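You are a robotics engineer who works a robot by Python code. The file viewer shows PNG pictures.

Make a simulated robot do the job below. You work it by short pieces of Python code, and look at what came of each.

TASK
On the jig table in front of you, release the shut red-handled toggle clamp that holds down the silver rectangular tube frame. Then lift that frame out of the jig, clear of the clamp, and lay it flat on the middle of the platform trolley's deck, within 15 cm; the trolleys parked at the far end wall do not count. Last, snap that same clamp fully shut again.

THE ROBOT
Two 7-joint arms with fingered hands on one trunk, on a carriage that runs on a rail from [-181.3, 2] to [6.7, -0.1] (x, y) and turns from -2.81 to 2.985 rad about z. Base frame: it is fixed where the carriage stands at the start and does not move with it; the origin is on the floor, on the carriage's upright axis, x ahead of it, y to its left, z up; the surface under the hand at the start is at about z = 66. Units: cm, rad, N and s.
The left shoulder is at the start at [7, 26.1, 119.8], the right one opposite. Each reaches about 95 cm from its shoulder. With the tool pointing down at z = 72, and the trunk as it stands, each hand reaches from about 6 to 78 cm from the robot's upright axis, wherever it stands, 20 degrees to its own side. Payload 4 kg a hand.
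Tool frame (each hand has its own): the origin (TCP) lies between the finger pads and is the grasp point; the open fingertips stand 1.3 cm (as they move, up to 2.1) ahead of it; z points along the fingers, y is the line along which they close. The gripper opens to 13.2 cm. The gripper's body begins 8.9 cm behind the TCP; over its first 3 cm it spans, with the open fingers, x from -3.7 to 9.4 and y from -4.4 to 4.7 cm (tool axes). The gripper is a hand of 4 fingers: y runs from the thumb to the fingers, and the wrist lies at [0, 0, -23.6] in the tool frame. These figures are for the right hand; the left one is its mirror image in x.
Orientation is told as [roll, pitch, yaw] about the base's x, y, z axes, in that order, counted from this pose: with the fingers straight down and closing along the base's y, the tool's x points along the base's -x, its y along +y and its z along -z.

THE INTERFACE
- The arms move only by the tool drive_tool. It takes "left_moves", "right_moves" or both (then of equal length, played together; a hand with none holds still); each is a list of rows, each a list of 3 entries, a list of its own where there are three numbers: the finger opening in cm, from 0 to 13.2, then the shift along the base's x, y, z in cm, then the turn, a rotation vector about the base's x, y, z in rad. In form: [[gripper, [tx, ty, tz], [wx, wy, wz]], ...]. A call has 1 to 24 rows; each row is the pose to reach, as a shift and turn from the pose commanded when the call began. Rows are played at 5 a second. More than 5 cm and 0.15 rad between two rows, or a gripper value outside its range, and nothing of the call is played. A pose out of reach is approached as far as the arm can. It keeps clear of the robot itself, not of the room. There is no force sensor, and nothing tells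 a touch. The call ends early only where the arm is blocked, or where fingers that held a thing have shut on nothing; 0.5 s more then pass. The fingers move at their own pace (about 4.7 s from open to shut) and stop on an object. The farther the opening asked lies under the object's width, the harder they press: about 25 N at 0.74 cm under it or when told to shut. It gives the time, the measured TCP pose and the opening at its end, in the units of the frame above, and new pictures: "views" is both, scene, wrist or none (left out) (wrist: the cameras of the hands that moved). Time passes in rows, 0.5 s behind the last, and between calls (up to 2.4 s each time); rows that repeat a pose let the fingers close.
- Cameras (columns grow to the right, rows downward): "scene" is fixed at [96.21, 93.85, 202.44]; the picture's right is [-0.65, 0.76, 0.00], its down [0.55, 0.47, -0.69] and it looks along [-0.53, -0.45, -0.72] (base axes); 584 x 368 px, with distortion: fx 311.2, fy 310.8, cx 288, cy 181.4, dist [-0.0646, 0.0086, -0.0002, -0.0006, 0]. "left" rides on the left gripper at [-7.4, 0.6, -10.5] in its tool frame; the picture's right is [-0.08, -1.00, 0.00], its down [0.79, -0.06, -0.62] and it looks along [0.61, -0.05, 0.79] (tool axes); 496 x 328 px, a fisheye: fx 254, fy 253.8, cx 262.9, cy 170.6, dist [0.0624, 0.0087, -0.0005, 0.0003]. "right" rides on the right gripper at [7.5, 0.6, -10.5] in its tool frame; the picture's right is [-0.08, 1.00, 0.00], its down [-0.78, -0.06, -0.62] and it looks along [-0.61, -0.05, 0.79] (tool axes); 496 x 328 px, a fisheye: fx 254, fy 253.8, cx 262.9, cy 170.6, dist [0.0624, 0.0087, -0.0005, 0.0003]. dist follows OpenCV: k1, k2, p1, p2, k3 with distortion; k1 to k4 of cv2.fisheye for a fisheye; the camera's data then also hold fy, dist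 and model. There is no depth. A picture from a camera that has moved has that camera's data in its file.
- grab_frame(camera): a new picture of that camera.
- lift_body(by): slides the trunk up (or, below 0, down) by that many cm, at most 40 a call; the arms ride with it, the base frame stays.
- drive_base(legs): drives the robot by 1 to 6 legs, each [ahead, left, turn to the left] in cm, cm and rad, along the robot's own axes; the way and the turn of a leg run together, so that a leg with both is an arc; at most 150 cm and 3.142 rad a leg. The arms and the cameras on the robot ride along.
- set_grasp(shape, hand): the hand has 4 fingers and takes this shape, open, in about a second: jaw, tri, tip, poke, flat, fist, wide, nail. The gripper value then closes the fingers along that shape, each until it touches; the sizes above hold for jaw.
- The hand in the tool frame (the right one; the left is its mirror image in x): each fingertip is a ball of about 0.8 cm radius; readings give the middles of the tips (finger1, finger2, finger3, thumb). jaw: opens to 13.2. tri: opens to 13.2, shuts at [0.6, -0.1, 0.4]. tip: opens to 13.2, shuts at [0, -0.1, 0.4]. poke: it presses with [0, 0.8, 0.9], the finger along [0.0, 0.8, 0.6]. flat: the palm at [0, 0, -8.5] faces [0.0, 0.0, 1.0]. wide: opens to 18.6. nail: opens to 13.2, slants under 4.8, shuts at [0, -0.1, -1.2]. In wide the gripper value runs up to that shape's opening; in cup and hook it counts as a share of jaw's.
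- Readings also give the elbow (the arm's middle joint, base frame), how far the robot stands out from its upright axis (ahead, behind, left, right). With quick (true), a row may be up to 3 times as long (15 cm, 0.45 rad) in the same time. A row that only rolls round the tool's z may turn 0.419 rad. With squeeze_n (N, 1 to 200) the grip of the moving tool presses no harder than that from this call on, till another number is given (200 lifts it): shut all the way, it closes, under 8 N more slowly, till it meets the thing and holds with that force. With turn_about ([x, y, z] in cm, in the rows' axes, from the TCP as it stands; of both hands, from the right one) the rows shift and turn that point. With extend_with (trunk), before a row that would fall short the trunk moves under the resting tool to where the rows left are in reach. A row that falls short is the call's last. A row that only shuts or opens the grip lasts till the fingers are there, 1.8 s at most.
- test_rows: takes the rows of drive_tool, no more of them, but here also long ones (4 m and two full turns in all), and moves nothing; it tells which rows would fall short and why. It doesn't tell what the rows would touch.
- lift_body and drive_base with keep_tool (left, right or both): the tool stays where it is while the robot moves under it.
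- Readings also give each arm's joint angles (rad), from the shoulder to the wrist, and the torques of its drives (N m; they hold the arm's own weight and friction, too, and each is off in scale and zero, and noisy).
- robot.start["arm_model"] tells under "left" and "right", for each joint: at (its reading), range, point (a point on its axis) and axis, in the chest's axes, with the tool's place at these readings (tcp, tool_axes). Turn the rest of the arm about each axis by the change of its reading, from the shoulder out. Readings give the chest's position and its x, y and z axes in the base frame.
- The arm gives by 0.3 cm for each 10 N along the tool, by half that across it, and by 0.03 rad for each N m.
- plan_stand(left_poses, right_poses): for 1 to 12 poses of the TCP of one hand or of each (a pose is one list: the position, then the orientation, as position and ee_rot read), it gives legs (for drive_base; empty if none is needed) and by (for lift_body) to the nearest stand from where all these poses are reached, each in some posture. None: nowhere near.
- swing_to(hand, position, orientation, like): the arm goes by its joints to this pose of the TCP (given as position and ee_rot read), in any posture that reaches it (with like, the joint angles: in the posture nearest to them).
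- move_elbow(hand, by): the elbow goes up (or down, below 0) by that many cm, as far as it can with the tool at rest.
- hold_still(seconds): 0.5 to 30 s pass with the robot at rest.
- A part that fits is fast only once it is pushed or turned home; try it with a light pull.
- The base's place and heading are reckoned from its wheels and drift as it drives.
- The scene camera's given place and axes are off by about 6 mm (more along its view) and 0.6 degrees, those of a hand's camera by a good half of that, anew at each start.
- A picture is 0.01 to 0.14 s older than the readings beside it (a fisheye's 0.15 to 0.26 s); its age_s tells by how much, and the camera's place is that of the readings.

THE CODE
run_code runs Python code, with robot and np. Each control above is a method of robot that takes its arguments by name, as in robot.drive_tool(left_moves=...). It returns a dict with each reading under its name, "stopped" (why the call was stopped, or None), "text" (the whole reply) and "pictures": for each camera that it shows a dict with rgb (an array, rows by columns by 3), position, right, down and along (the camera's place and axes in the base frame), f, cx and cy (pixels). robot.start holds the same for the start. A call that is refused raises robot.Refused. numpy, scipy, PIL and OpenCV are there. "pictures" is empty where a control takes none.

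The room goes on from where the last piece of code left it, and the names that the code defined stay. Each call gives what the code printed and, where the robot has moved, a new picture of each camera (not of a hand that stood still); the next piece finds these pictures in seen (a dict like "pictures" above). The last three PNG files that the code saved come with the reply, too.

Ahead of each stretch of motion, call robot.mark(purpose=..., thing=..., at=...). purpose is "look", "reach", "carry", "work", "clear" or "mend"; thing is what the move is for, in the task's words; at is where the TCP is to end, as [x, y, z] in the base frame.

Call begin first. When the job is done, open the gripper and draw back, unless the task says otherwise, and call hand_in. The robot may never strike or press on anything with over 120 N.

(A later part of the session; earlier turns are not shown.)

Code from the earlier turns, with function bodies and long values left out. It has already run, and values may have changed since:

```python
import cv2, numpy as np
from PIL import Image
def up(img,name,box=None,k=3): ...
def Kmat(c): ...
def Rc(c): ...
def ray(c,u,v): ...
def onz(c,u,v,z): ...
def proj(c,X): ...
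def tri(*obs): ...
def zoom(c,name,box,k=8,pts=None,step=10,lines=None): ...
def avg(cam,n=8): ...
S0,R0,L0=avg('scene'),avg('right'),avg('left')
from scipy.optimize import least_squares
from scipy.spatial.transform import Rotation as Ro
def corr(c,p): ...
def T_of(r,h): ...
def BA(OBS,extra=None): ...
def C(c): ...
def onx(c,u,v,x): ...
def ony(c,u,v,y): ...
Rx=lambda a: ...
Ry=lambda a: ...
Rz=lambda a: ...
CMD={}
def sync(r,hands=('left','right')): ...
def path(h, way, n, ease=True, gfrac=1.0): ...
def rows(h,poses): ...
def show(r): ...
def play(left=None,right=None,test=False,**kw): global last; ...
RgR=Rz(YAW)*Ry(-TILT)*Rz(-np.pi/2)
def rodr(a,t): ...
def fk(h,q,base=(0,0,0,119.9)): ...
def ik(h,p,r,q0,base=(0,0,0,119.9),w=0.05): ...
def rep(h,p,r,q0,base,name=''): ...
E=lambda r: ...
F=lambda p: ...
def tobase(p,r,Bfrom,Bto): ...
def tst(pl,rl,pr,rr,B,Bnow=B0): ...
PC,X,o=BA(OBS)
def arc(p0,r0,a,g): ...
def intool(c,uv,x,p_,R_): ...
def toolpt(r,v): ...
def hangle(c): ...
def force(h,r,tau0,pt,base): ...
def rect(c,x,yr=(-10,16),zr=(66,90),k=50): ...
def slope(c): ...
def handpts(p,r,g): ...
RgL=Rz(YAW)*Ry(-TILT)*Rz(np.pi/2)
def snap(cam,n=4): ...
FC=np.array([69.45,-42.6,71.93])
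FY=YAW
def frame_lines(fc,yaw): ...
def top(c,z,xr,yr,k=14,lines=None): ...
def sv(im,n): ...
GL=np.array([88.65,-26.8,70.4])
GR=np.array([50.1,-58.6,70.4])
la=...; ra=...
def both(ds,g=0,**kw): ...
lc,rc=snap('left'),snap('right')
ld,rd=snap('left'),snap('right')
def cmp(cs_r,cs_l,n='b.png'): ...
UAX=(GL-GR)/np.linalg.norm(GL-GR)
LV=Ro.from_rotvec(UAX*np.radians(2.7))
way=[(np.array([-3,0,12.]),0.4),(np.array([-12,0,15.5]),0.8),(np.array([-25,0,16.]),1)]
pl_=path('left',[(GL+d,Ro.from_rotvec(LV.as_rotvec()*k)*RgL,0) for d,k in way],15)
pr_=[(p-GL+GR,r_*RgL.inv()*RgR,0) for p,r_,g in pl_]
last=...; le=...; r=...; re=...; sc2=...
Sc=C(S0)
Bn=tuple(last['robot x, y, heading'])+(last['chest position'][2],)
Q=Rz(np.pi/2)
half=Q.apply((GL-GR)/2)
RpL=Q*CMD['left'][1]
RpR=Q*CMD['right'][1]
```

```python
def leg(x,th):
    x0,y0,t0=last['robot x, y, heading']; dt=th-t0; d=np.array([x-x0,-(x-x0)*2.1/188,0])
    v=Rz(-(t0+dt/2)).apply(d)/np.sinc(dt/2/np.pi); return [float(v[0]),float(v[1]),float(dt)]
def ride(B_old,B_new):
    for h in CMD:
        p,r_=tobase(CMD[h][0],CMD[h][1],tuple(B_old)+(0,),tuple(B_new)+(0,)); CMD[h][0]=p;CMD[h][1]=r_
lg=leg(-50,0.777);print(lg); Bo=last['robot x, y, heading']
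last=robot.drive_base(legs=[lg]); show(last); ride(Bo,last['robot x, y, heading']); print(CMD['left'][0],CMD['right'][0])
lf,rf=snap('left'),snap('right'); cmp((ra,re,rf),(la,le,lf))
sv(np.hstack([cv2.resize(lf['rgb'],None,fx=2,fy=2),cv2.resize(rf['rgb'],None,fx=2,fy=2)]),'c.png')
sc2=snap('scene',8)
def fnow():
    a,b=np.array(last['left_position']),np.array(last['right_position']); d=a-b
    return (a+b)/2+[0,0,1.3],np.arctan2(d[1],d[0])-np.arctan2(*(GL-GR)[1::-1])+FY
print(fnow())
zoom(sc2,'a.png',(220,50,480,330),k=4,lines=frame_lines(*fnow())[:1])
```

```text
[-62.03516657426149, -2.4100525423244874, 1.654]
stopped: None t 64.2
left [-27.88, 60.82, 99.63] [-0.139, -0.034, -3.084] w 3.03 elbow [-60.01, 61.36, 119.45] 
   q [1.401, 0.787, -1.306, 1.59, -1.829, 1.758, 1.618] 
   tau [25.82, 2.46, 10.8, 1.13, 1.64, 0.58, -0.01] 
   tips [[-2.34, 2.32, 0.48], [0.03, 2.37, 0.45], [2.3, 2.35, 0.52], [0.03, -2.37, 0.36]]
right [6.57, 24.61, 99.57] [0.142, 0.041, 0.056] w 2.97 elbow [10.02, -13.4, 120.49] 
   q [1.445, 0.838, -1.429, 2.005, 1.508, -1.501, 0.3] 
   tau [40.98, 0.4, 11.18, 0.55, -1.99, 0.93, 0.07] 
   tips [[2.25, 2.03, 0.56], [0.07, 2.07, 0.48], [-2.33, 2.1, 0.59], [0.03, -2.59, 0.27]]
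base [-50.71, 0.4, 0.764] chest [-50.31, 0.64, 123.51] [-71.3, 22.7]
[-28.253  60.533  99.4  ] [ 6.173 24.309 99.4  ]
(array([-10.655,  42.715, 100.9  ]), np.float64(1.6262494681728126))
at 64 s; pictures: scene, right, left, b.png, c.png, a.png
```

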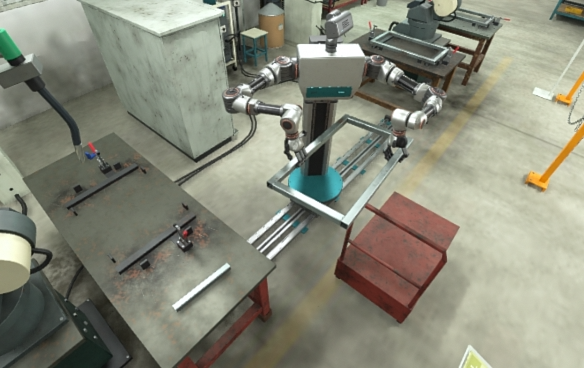

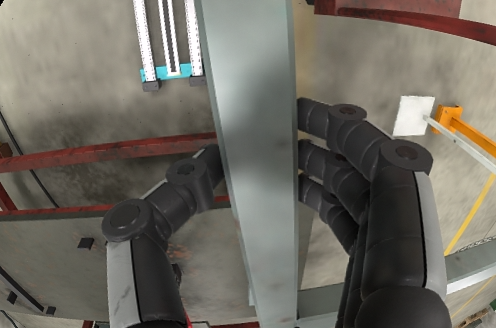

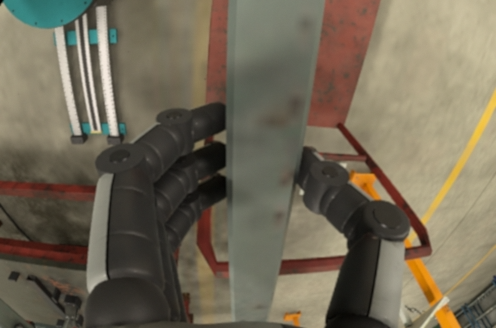

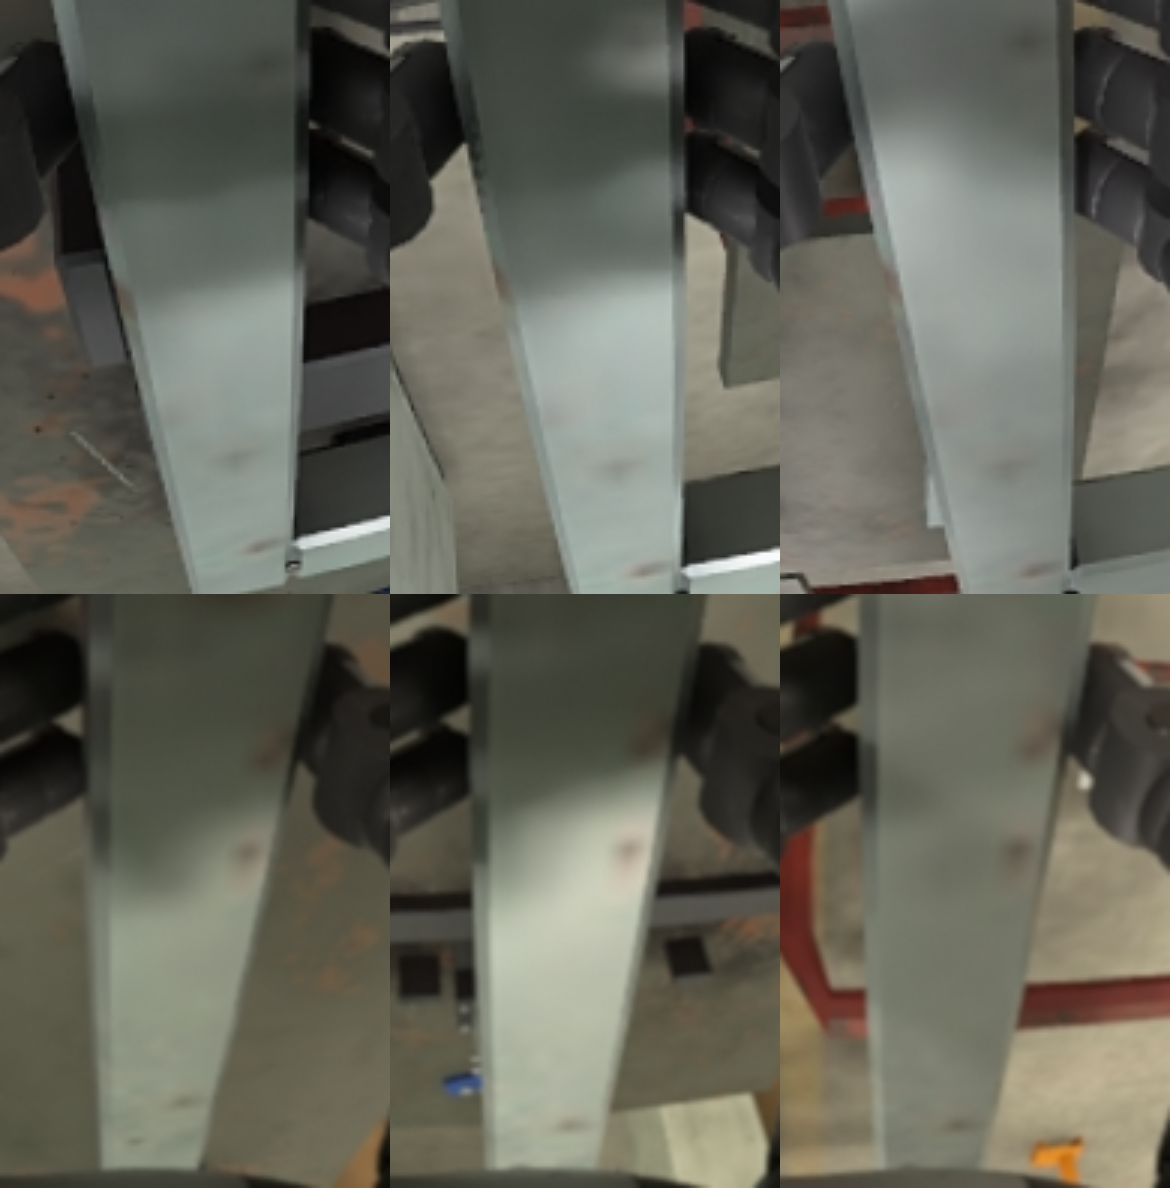

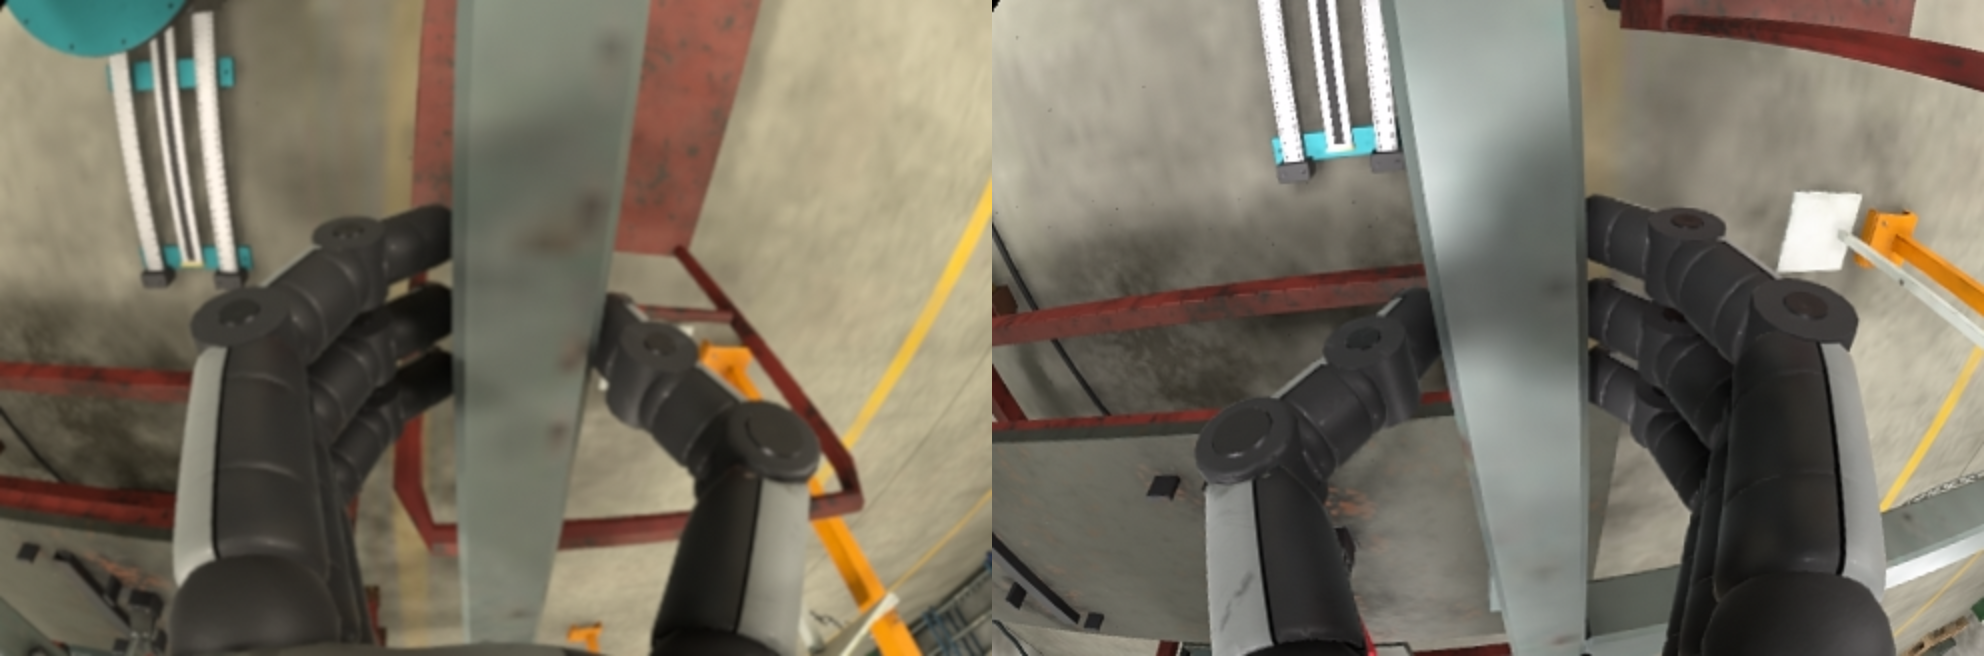

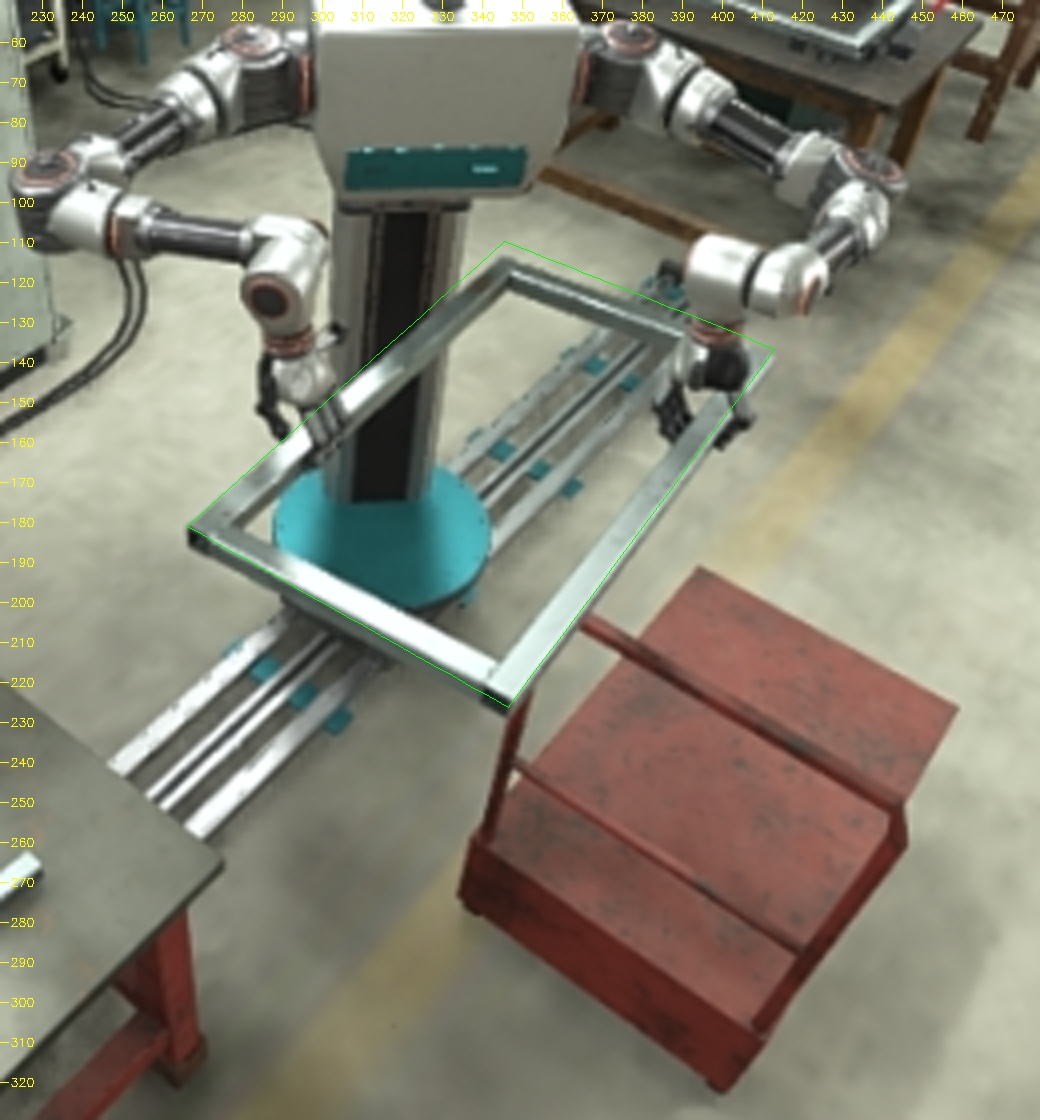

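```python
def fitframe(c,uvs,fc,yaw):
    L=np.array([[-20.75,36.45,0],[20.75,36.45,0],[20.75,-36.45,0],[-20.75,-36.45,0]])
    def f(v):
        R=Ro.from_rotvec(v[3:])*Rz(yaw); return np.r_[((proj(c,fc+v[:3]+R.apply(L))-uvs)/0.5).ravel(),v[:3]/[.7,.7,.3]]
    o=least_squares(f,np.zeros(6)); R=Ro.from_rotvec(o.x[3:])*Rz(yaw)
    return fc+o.x[:3],o.x[3:],(fc+o.x[:3]+R.apply(L)).round(1),np.abs(o.fun).max()
ff=fitframe(sc2,np.array([(346,113.5),(413.5,138.5),(347.7,224.7),(266.8,180.7)]),*fnow());print(ff)
deck=[onz(Sc,*uv,32.5) for uv in [(394.2,190.8),(459.3,226.5),(411,309),(337.5,258.5),(394.2,190.8)]]
zoom(lf,'a.png',(180,0,460,300),k=4,step=20,lines=[deck,[X['tr_h1'],X['tr_h2']]])
zoom(rf,'b.png',(290,0,496,60),k=6,step=10,lines=[deck],pts=[X['tr_x']])
print(tri((Sc,443.5,251),(C(L0),53.3,233.5),(lf,427,250)),tri((Sc,360.3,201),(C(L0),179,254),(lf,217,269)))
print(tri((Sc,337.5,258.5),(C(L0),219,140),(rf,335,15.5)))
```

```text
(array([-10.445,  43.286, 100.778]), array([ 0.032, -0.034, -0.003]), array([[-45.7,  20.7,  98.8],
       [-47.9,  62.1, 100.1],
       [ 24.8,  65.9, 102.7],
       [ 27. ,  24.5, 101.5]]), np.float64(0.8150602190956201))
(array([  0.26, 101.29,  88.92]), [0.1, 0.06, 0.14]) (array([-0.56, 59.21, 89.04]), [0.07, 0.1, 0.16])
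(array([ 0.92, 55.57, 32.55]), [0.08, 0.07, 0.01])
at 64 s; pictures: a.png, b.png
```

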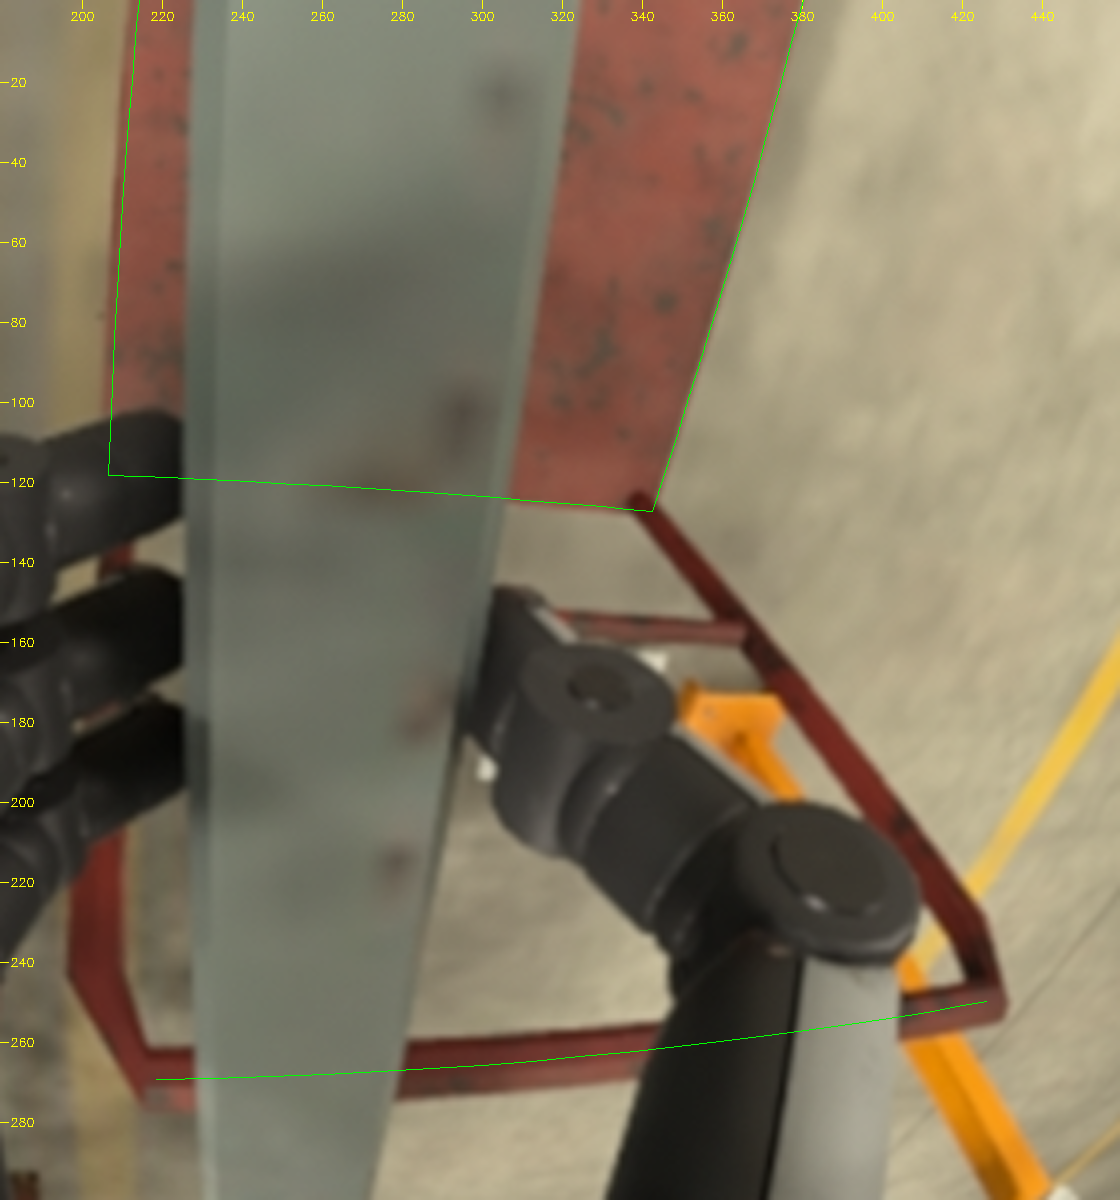

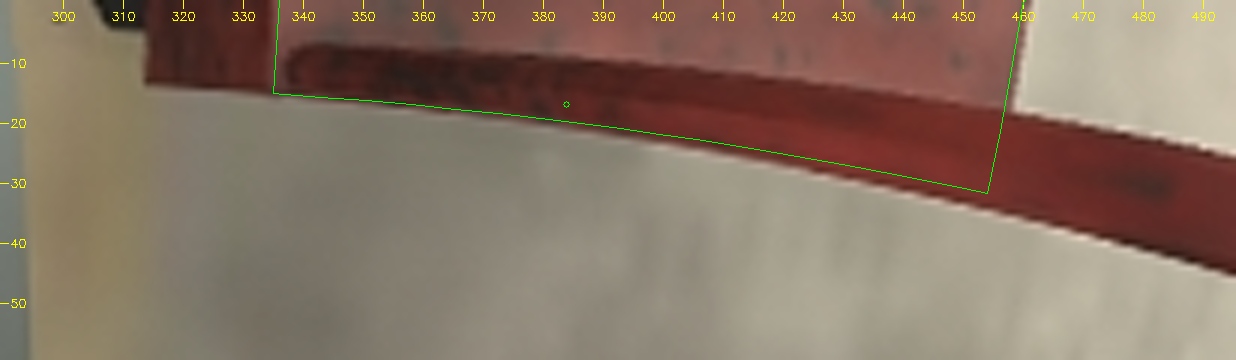

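```python
m0=(CMD['left'][0]+CMD['right'][0])/2; h0=CMD['left'][0]-m0
dR=Rz((np.pi/2-0.015)-(fnow()[1]-0.003))*Ro.from_rotvec(h0/np.linalg.norm(h0)*np.radians(1.5))
def rigid(m1,dR,n):
    m0=(CMD['left'][0]+CMD['right'][0])/2; h0=CMD['left'][0]-m0
    v=np.minimum(1,np.minimum(np.arange(1,n+1),np.arange(n,0,-1))/5.); us=np.cumsum(v)/v.sum()
    A=[];B=[]
    for u in us:
        d=Ro.from_rotvec(dR.as_rotvec()*u); m=m0+(np.array(m1)-m0)*u
        A.append((m+d.apply(h0),d*CMD['left'][1],0));B.append((m-d.apply(h0),d*CMD['right'][1],0))
    return A,B
for y in (78,77.5,77,76.5):
    A,B=rigid([-41.5,y,97.5],dR,20)
    r=play(A+[(A[-1][0]+[1,0.4,-3],A[-1][1],0)],B+[(B[-1][0]+[1,0.4,-3],B[-1][1],0)],test=True)
    if 'short' not in r['text']: break
print(y)
if 'short' not in r['text']:
    play(A,B)
    lg_,rg_=snap('left'),snap('right'); cmp((ra,rf,rg_),(la,lf,lg_))
    sv(np.hstack([cv2.resize(lg_['rgb'],None,fx=2,fy=2),cv2.resize(rg_['rgb'],None,fx=2,fy=2)]),'c.png')
    sc2=snap('scene',8); print(fnow())
    zoom(sc2,'a.png',(280,50,520,330),k=4,lines=frame_lines(*fnow())[:1])
```

```text
left hand would fall short: row 21 (row 21: joint 4 at its end (1 is at the shoulder); short by 3.1 cm and 0.0 rad; another posture of the arm reaches the last pose; with extend_with the robot looks for a place from which the rows are in reach)
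right hand would fall short: row 20, 21 (row 20: joint 2 at its end (1 is at the shoulder); short by 0.3 cm and 0.0 rad; no clear posture reaches the last pose from here; it does with the tool turned by [0.192, 0.175, 0.017] rad about the base axes; with extend_with the robot looks for a place from which the rows are in reach)
left fingertips at the last pose, as now bent (base frame): [[-58.5, 95.8, 93.8], [-56.2, 95.7, 93.7], [-53.9, 95.7, 93.5], [-56.1, 100.4, 94.5]]
right fingertips at the last pose, as now bent (base frame): [[-26.4, 61.6, 94.4], [-24.1, 61.6, 94.3], [-21.8, 61.5, 94.0], [-24.2, 56.9, 93.9]]
every row is in reach
left fingertips at the last pose, as now bent (base frame): [[-58.5, 95.3, 93.8], [-56.2, 95.2, 93.7], [-53.9, 95.2, 93.5], [-56.1, 99.9, 94.5]]
right fingertips at the last pose, as now bent (base frame): [[-26.4, 61.1, 94.4], [-24.1, 61.1, 94.3], [-21.8, 61.0, 94.0], [-24.2, 56.4, 93.9]]
77.5
stopped: None t 69.0
left [-57.23, 97.06, 97.28] [-0.116, -0.054, 3.132] w 3.03 elbow [-63.45, 61.42, 122.52] 
   q [1.496, 0.894, -1.307, 0.222, -1.848, 1.457, 0.122] 
   tau [25.4, 2.05, 4.17, 2.87, 2.68, -0.54, -0.01] 
   tips [[-2.34, 2.32, 0.48], [0.03, 2.37, 0.45], [2.27, 2.39, 0.44], [0.03, -2.37, 0.36]]
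right [-25.37, 58.58, 97.43] [0.124, 0.063, -0.014] w 2.99 elbow [-15.17, 21.79, 120.51] 
   q [1.473, -0.396, -1.504, 0.944, 1.422, -1.461, 0.548] 
   tau [43.34, -2.68, 7.9, 3.06, -1.95, 1.81, 0.09] 
   tips [[2.25, 2.03, 0.56], [0.07, 2.07, 0.48], [-2.33, 2.1, 0.59], [0.03, -2.59, 0.27]]
base [-50.71, 0.4, 0.764] chest [-50.4, 1.0, 123.44] [-71.3, 22.7]
(array([-41.3  ,  77.82 ,  98.655]), np.float64(1.5573144323255503))
at 69 s; pictures: scene, right, left, b.png, c.png, a.png
```

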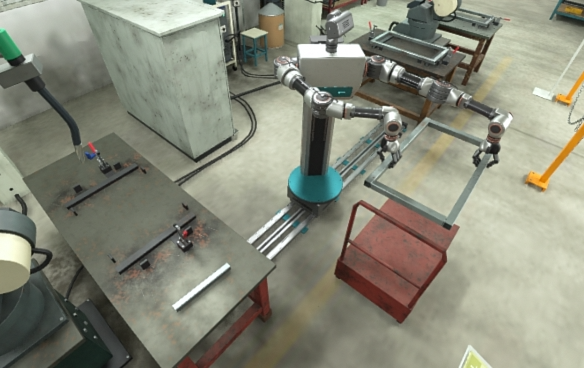

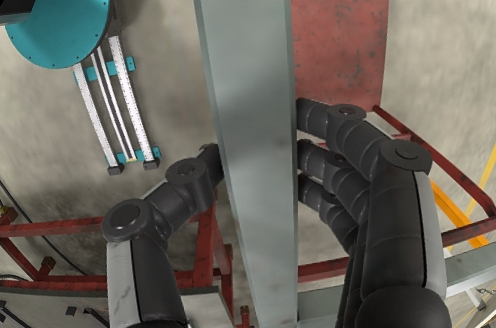

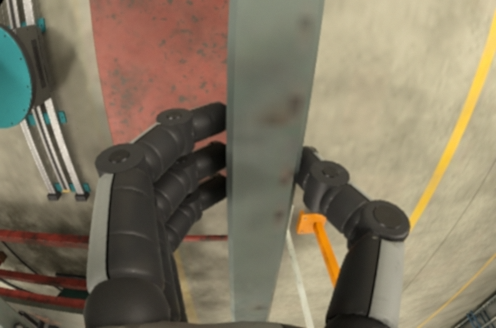

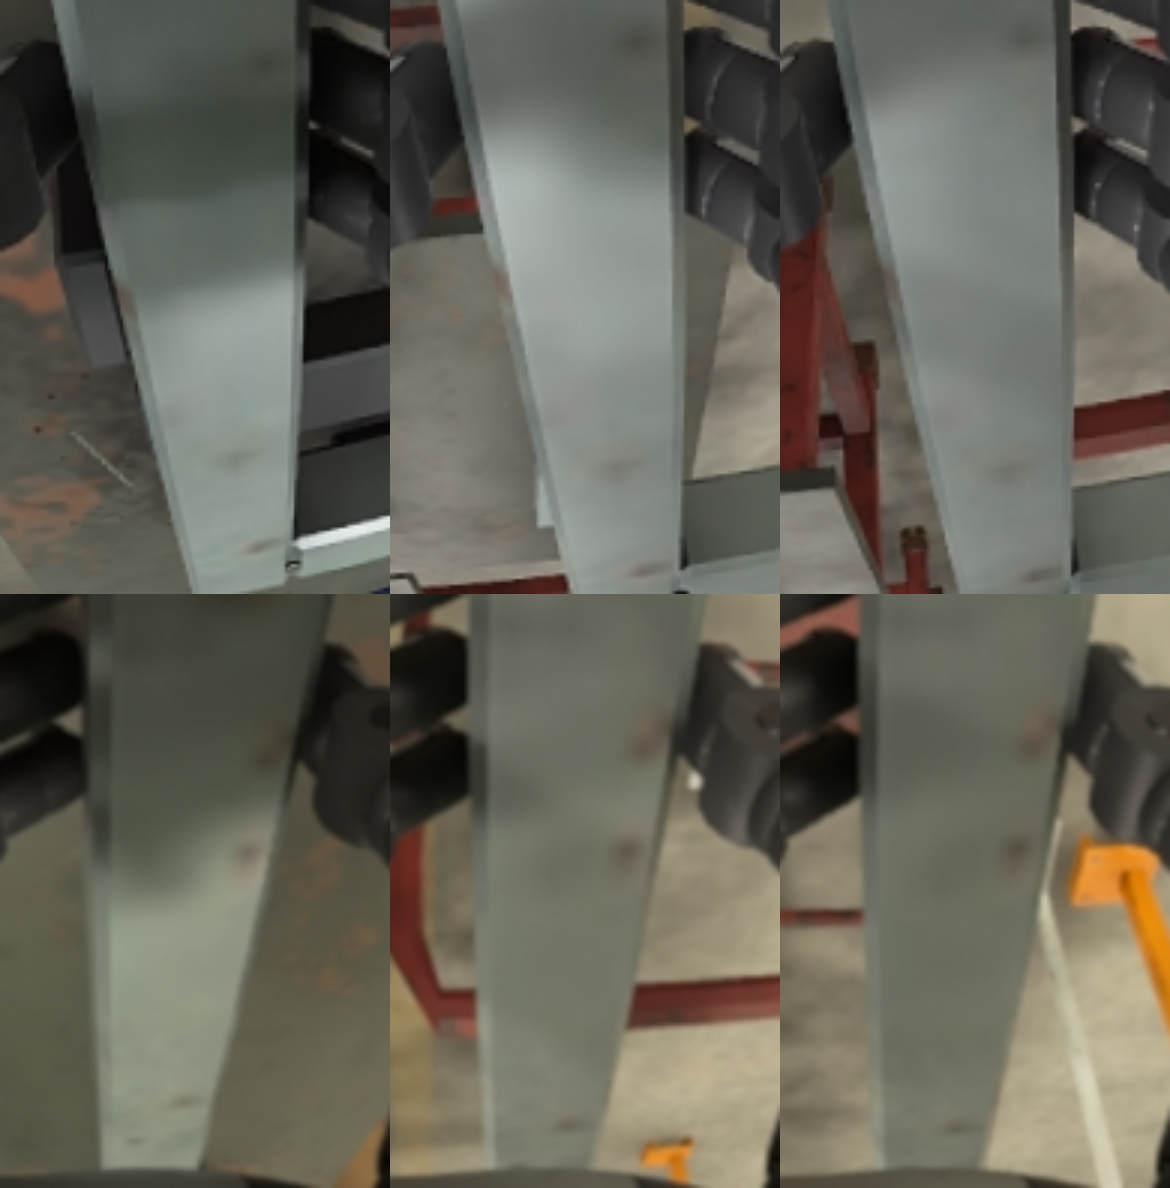

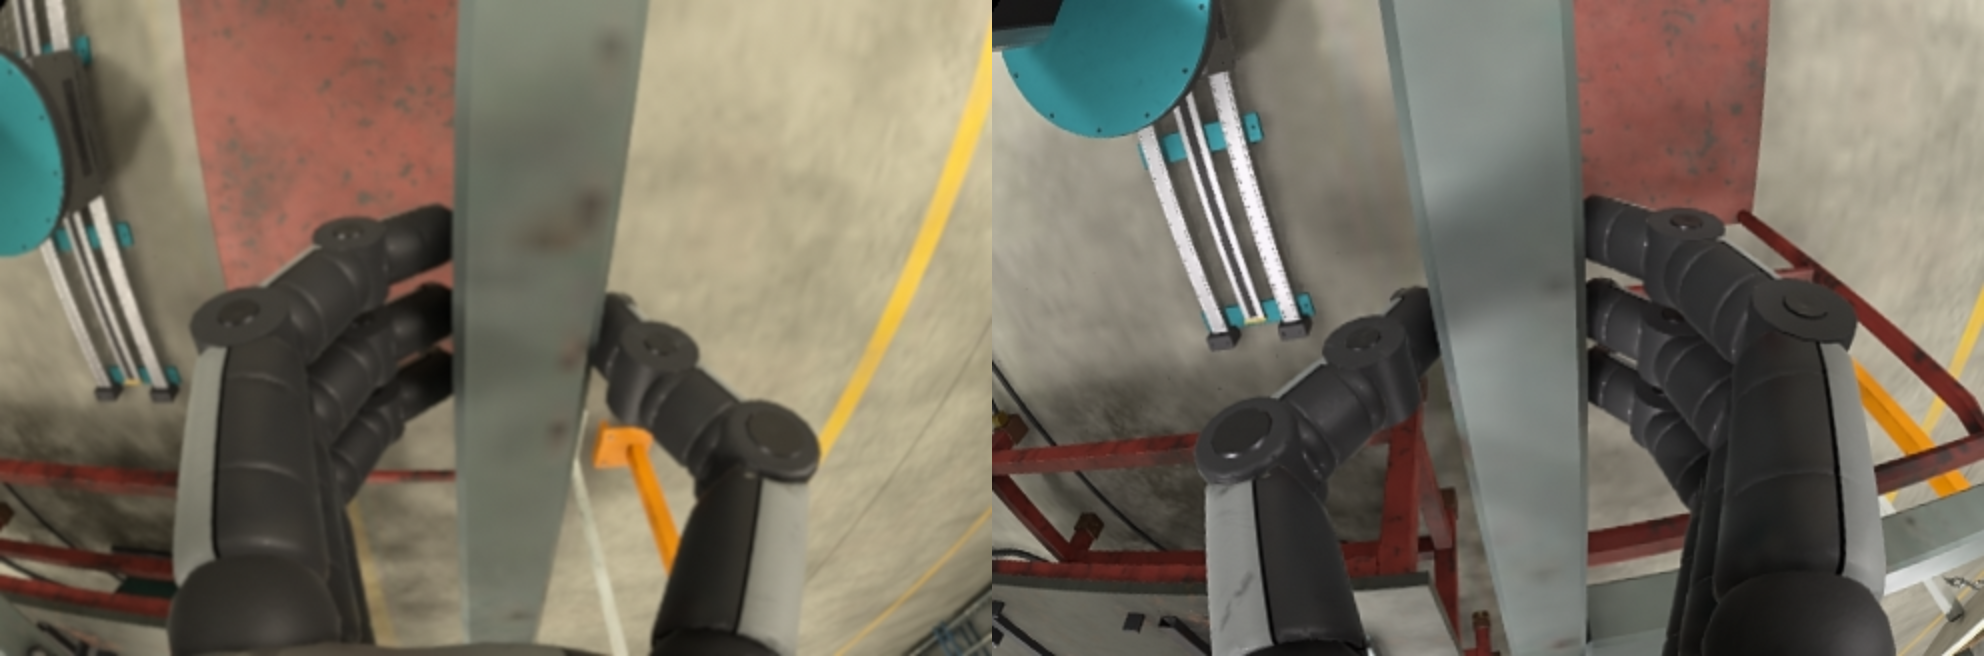

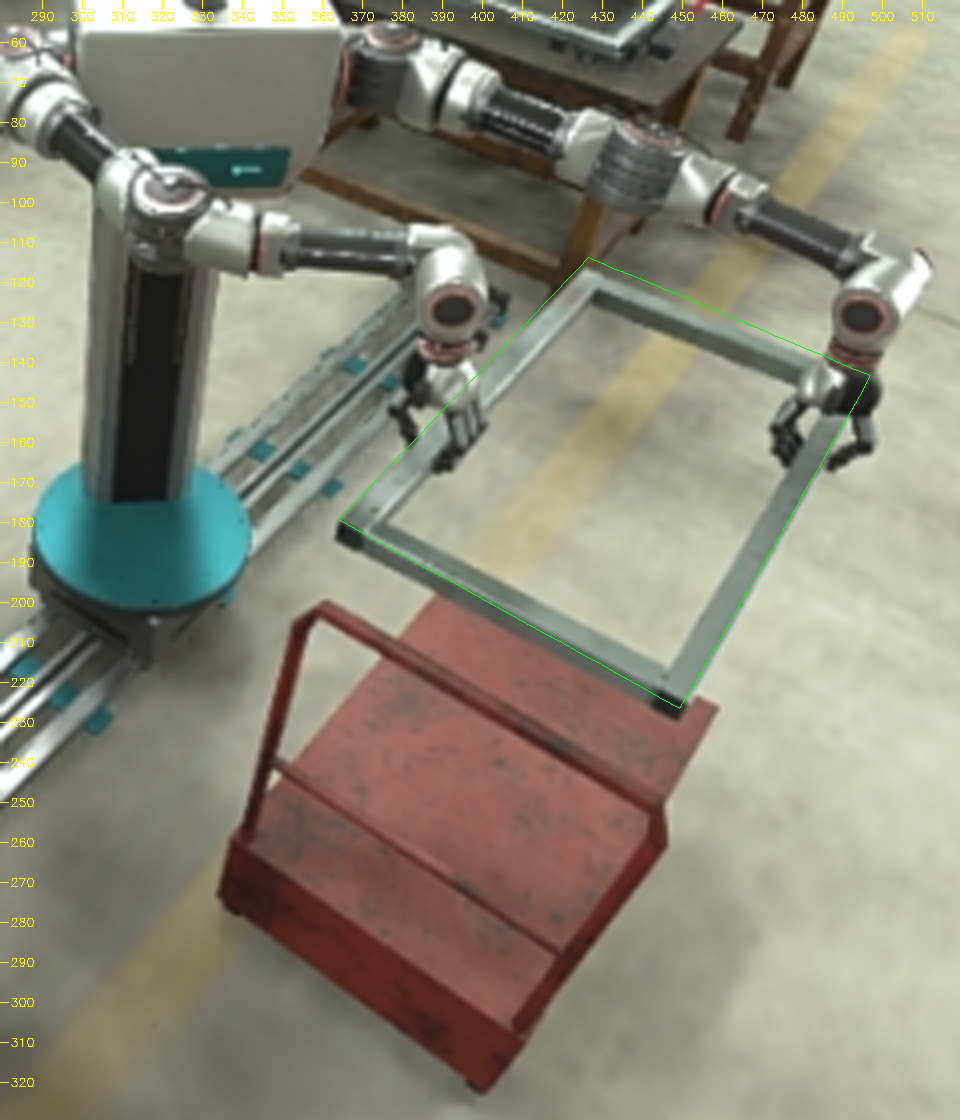

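```python
for dz in (-40,-19.5):
    last=robot.lift_body(by=dz); show(last)
    for h in CMD: CMD[h][0]=CMD[h][0]+[0,0,dz]
    if last['stopped'] or min(last['left_width'],last['right_width'])<2.8: break
lh,rh=snap('left'),snap('right'); cmp((ra,rg_,rh),(la,lg_,lh))
zoom(lh,'l.png',(0,0,496,328),k=2,step=50,lines=[deck]);zoom(rh,'r.png',(0,0,496,328),k=2,step=50,lines=[deck])
sv(np.hstack([np.array(Image.open('l.png')),np.array(Image.open('r.png'))]),'c.png')
cmp((ra,rg_,rh),(la,lg_,lh))
sc2=snap('scene',8); print(fnow())
zoom(sc2,'a.png',(320,150,480,330),k=6,lines=frame_lines(*fnow())[:1])
```

```text
stopped: None t 74.5
left [-57.19, 97.02, 57.43] [-0.116, -0.055, 3.132] w 3.03 elbow [-63.34, 61.66, 82.6] 
   q [1.501, 0.888, -1.342, 0.213, -1.819, 1.452, 0.119] 
   tau [25.49, 2.87, 4.0, 1.8, 2.06, -1.04, -0.01] 
   tips [[-2.34, 2.32, 0.48], [0.03, 2.37, 0.45], [2.3, 2.3, 0.65], [0.03, -2.37, 0.36]]
right [-25.14, 58.39, 57.6] [0.123, 0.062, -0.013] w 2.99 elbow [-15.53, 21.75, 80.71] 
   q [1.482, -0.398, -1.517, 0.944, 1.438, -1.454, 0.548] 
   tau [42.96, -2.39, 7.43, 1.51, -1.93, 1.07, -0.01] 
   tips [[2.25, 2.03, 0.56], [0.07, 2.07, 0.48], [-2.33, 2.1, 0.59], [0.03, -2.59, 0.27]]
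base [-50.71, 0.4, 0.764] chest [-50.5, 0.75, 83.6] [-31.3, 62.7]
stopped: None t 77.3
left [-57.21, 96.94, 37.83] [-0.116, -0.055, 3.132] w 3.03 elbow [-63.71, 61.64, 62.96] 
   q [1.511, 0.89, -1.419, 0.215, -1.751, 1.443, 0.122] 
   tau [25.55, 1.71, 4.31, 1.65, 2.7, -0.55, 0.01] 
   tips [[-2.34, 2.32, 0.48], [0.03, 2.37, 0.45], [2.3, 2.3, 0.65], [0.03, -2.37, 0.36]]
right [-25.18, 58.33, 38.06] [0.123, 0.062, -0.013] w 2.99 elbow [-15.47, 21.88, 61.3] 
   q [1.48, -0.398, -1.515, 0.941, 1.436, -1.456, 0.545] 
   tau [43.35, -2.57, 7.84, 2.33, -1.96, 1.8, -0.01] 
   tips [[2.25, 2.03, 0.56], [0.07, 2.07, 0.48], [-2.33, 2.1, 0.59], [0.03, -2.59, 0.27]]
base [-50.71, 0.4, 0.764] chest [-50.42, 0.68, 64.1] [-11.8, 82.2]
(array([-41.195,  77.635,  39.245]), np.float64(1.558271981676202))
at 77 s; pictures: scene, right, left, c.png, b.png, a.png
```

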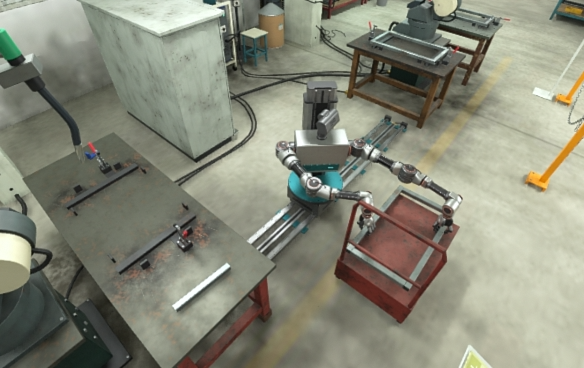

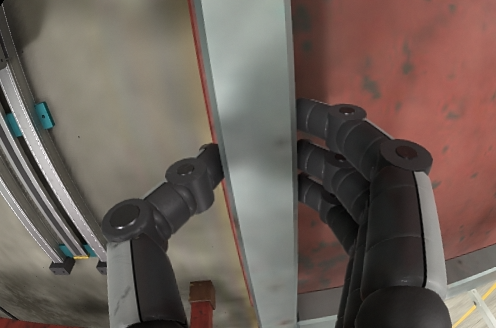

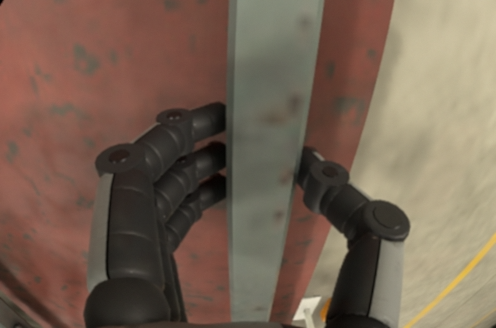

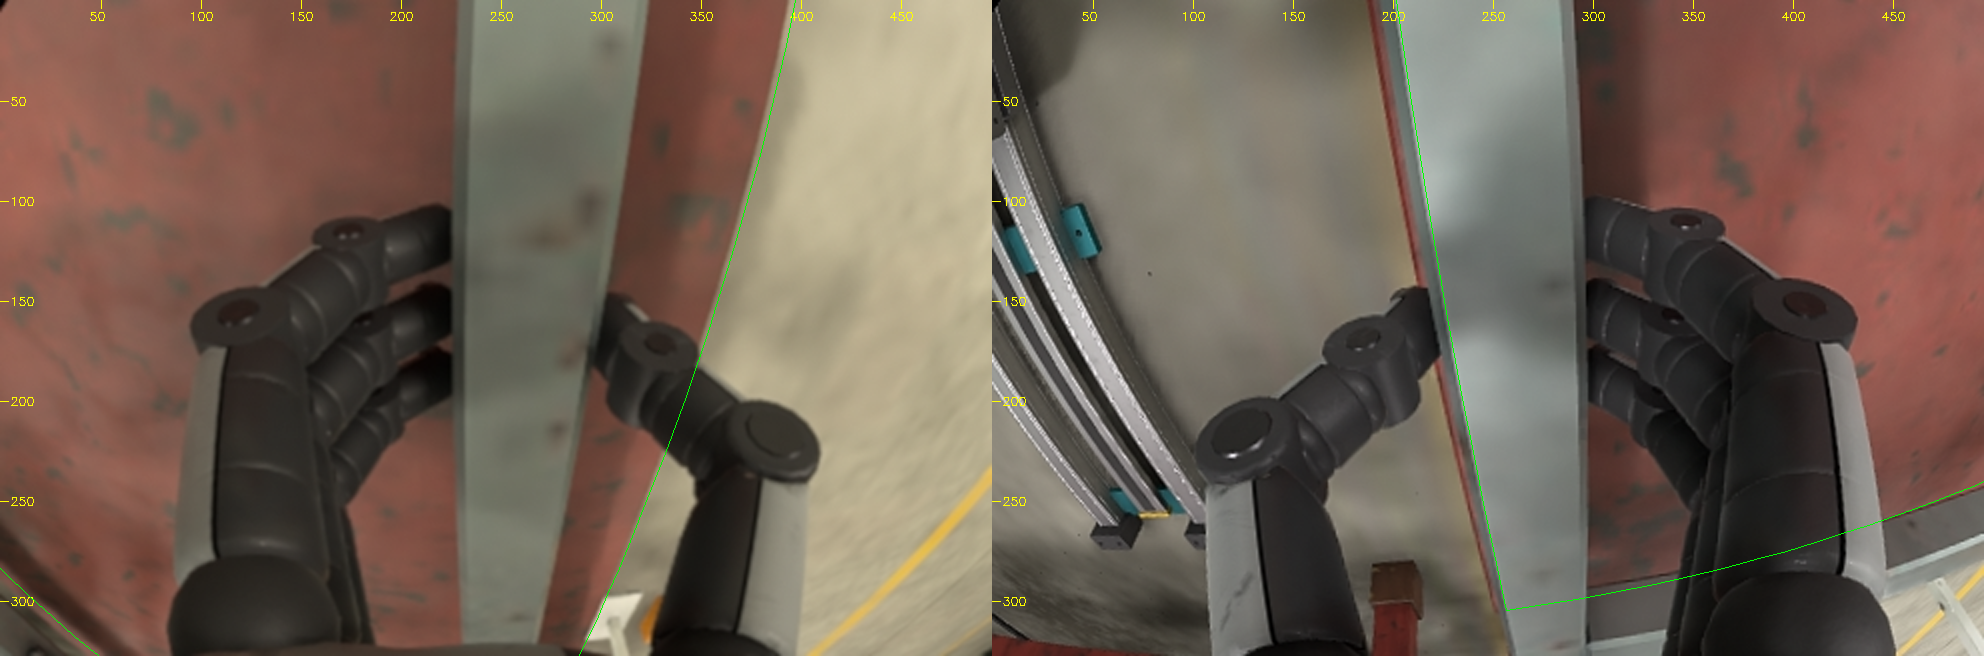

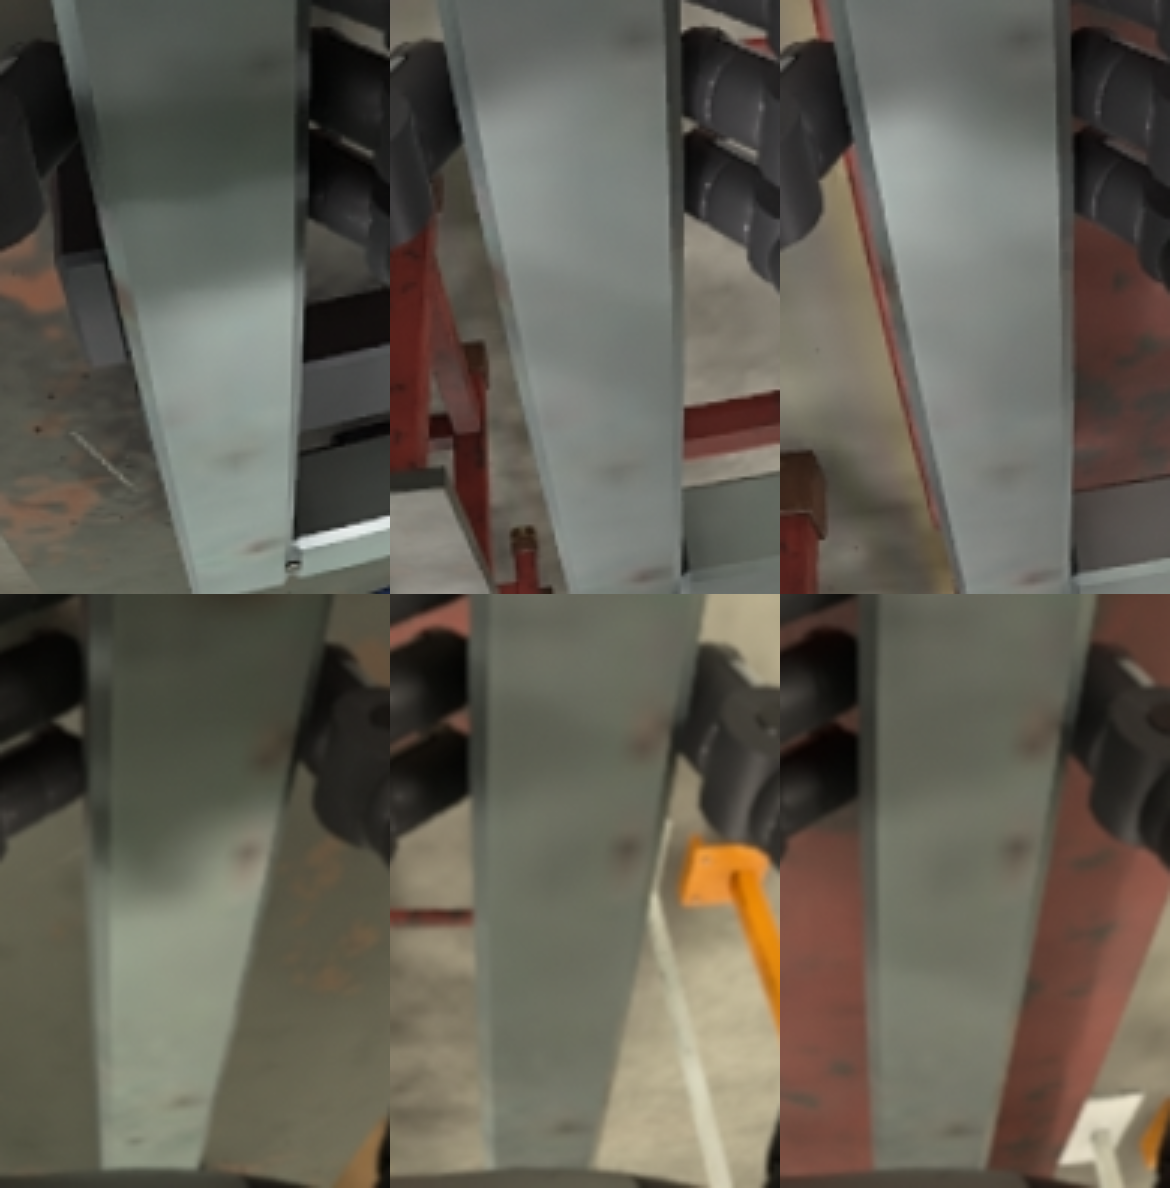

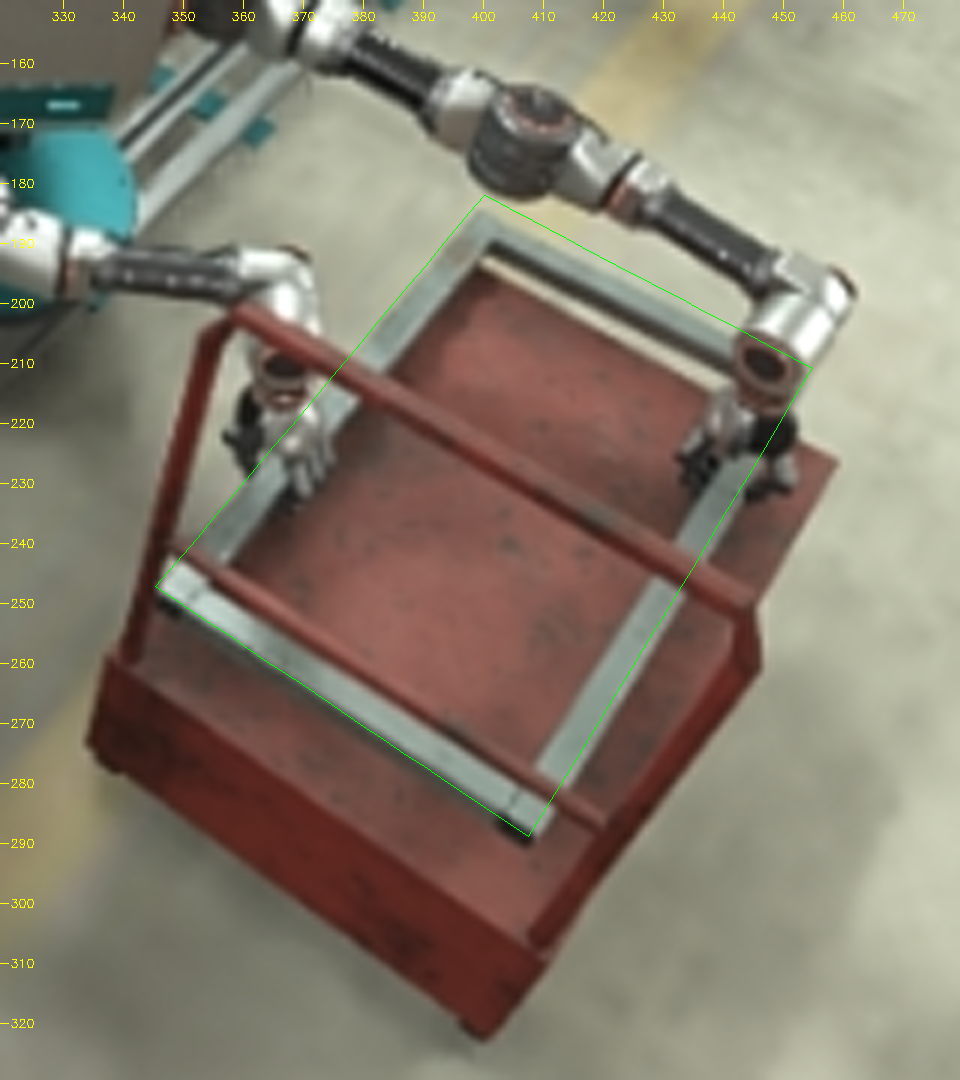

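```python
tL1=np.array(last['left_joint torques']);tR1=np.array(last['right_joint torques'])
m0=(CMD['left'][0]+CMD['right'][0])/2; print(m0)
A,B=rigid(m0+[1.2,0,-3.6],Ro.identity(),8)
r=play(A,B,test=True)
if 'short' not in r['text']:
    play(A,B)
    Bn=tuple(last['robot x, y, heading'])+(last['chest position'][2],)
    print(force('left',last,tL1,last['left_position'],Bn),force('right',last,tR1,last['right_position'],Bn))
    li,ri=snap('left'),snap('right'); cmp((ra,rh,ri),(la,lh,li))
    sc2=snap('scene',8); print(fnow())
    zoom(sc2,'a.png',(320,150,480,330),k=6,lines=frame_lines(*fnow())[:1])
```

```text
[-41.5  77.5  38. ]
every row is in reach
left fingertips at the last pose, as now bent (base frame): [[-58.3, 94.9, 33.7], [-56.0, 94.9, 33.6], [-53.7, 94.8, 33.4], [-55.9, 99.5, 34.4]]
right fingertips at the last pose, as now bent (base frame): [[-26.2, 60.6, 34.3], [-23.9, 60.6, 34.2], [-21.7, 60.6, 33.9], [-24.0, 55.9, 33.8]]
stopped: None t 79.2
left [-56.36, 96.69, 34.92] [-0.116, -0.055, 3.135] w 3.09 elbow [-61.44, 61.43, 61.39] 
   q [1.454, 0.834, -1.401, 0.129, -1.731, 1.391, 0.098] 
   tau [21.68, -1.15, 3.32, 2.71, 3.69, -0.06, 0.01] 
   tips [[-2.29, 2.28, 0.4], [-0.03, 2.14, 0.47], [2.3, 2.24, 0.44], [0.01, -2.54, 0.28]]
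right [-24.28, 58.22, 35.22] [0.121, 0.059, -0.012] w 2.96 elbow [-15.66, 21.53, 59.59] 
   q [1.431, -0.396, -1.539, 0.908, 1.407, -1.422, 0.513] 
   tau [33.1, -0.87, 4.24, 0.28, -1.64, 0.87, -0.01] 
   tips [[2.25, 2.03, 0.56], [0.07, 2.07, 0.48], [-2.33, 2.1, 0.59], [0.0, -2.61, 0.22]]
base [-50.72, 0.4, 0.764] chest [-50.4, 0.61, 64.21] [-11.8, 82.2]
(array([ 3.7, -1.7, -7.8]), array([ 0. ,  0.5, -1.1, -0.1,  0.5, -0. ,  0. ])) (array([  2. ,   0.4, -17.1]), array([-1.8, -0.9,  1. , -0.3, -0.4, -0.2, -0. ]))
(array([-40.32 ,  77.455,  36.37 ]), np.float64(1.5608247358650953))
at 79 s; pictures: scene, right, left, b.png, a.png
```

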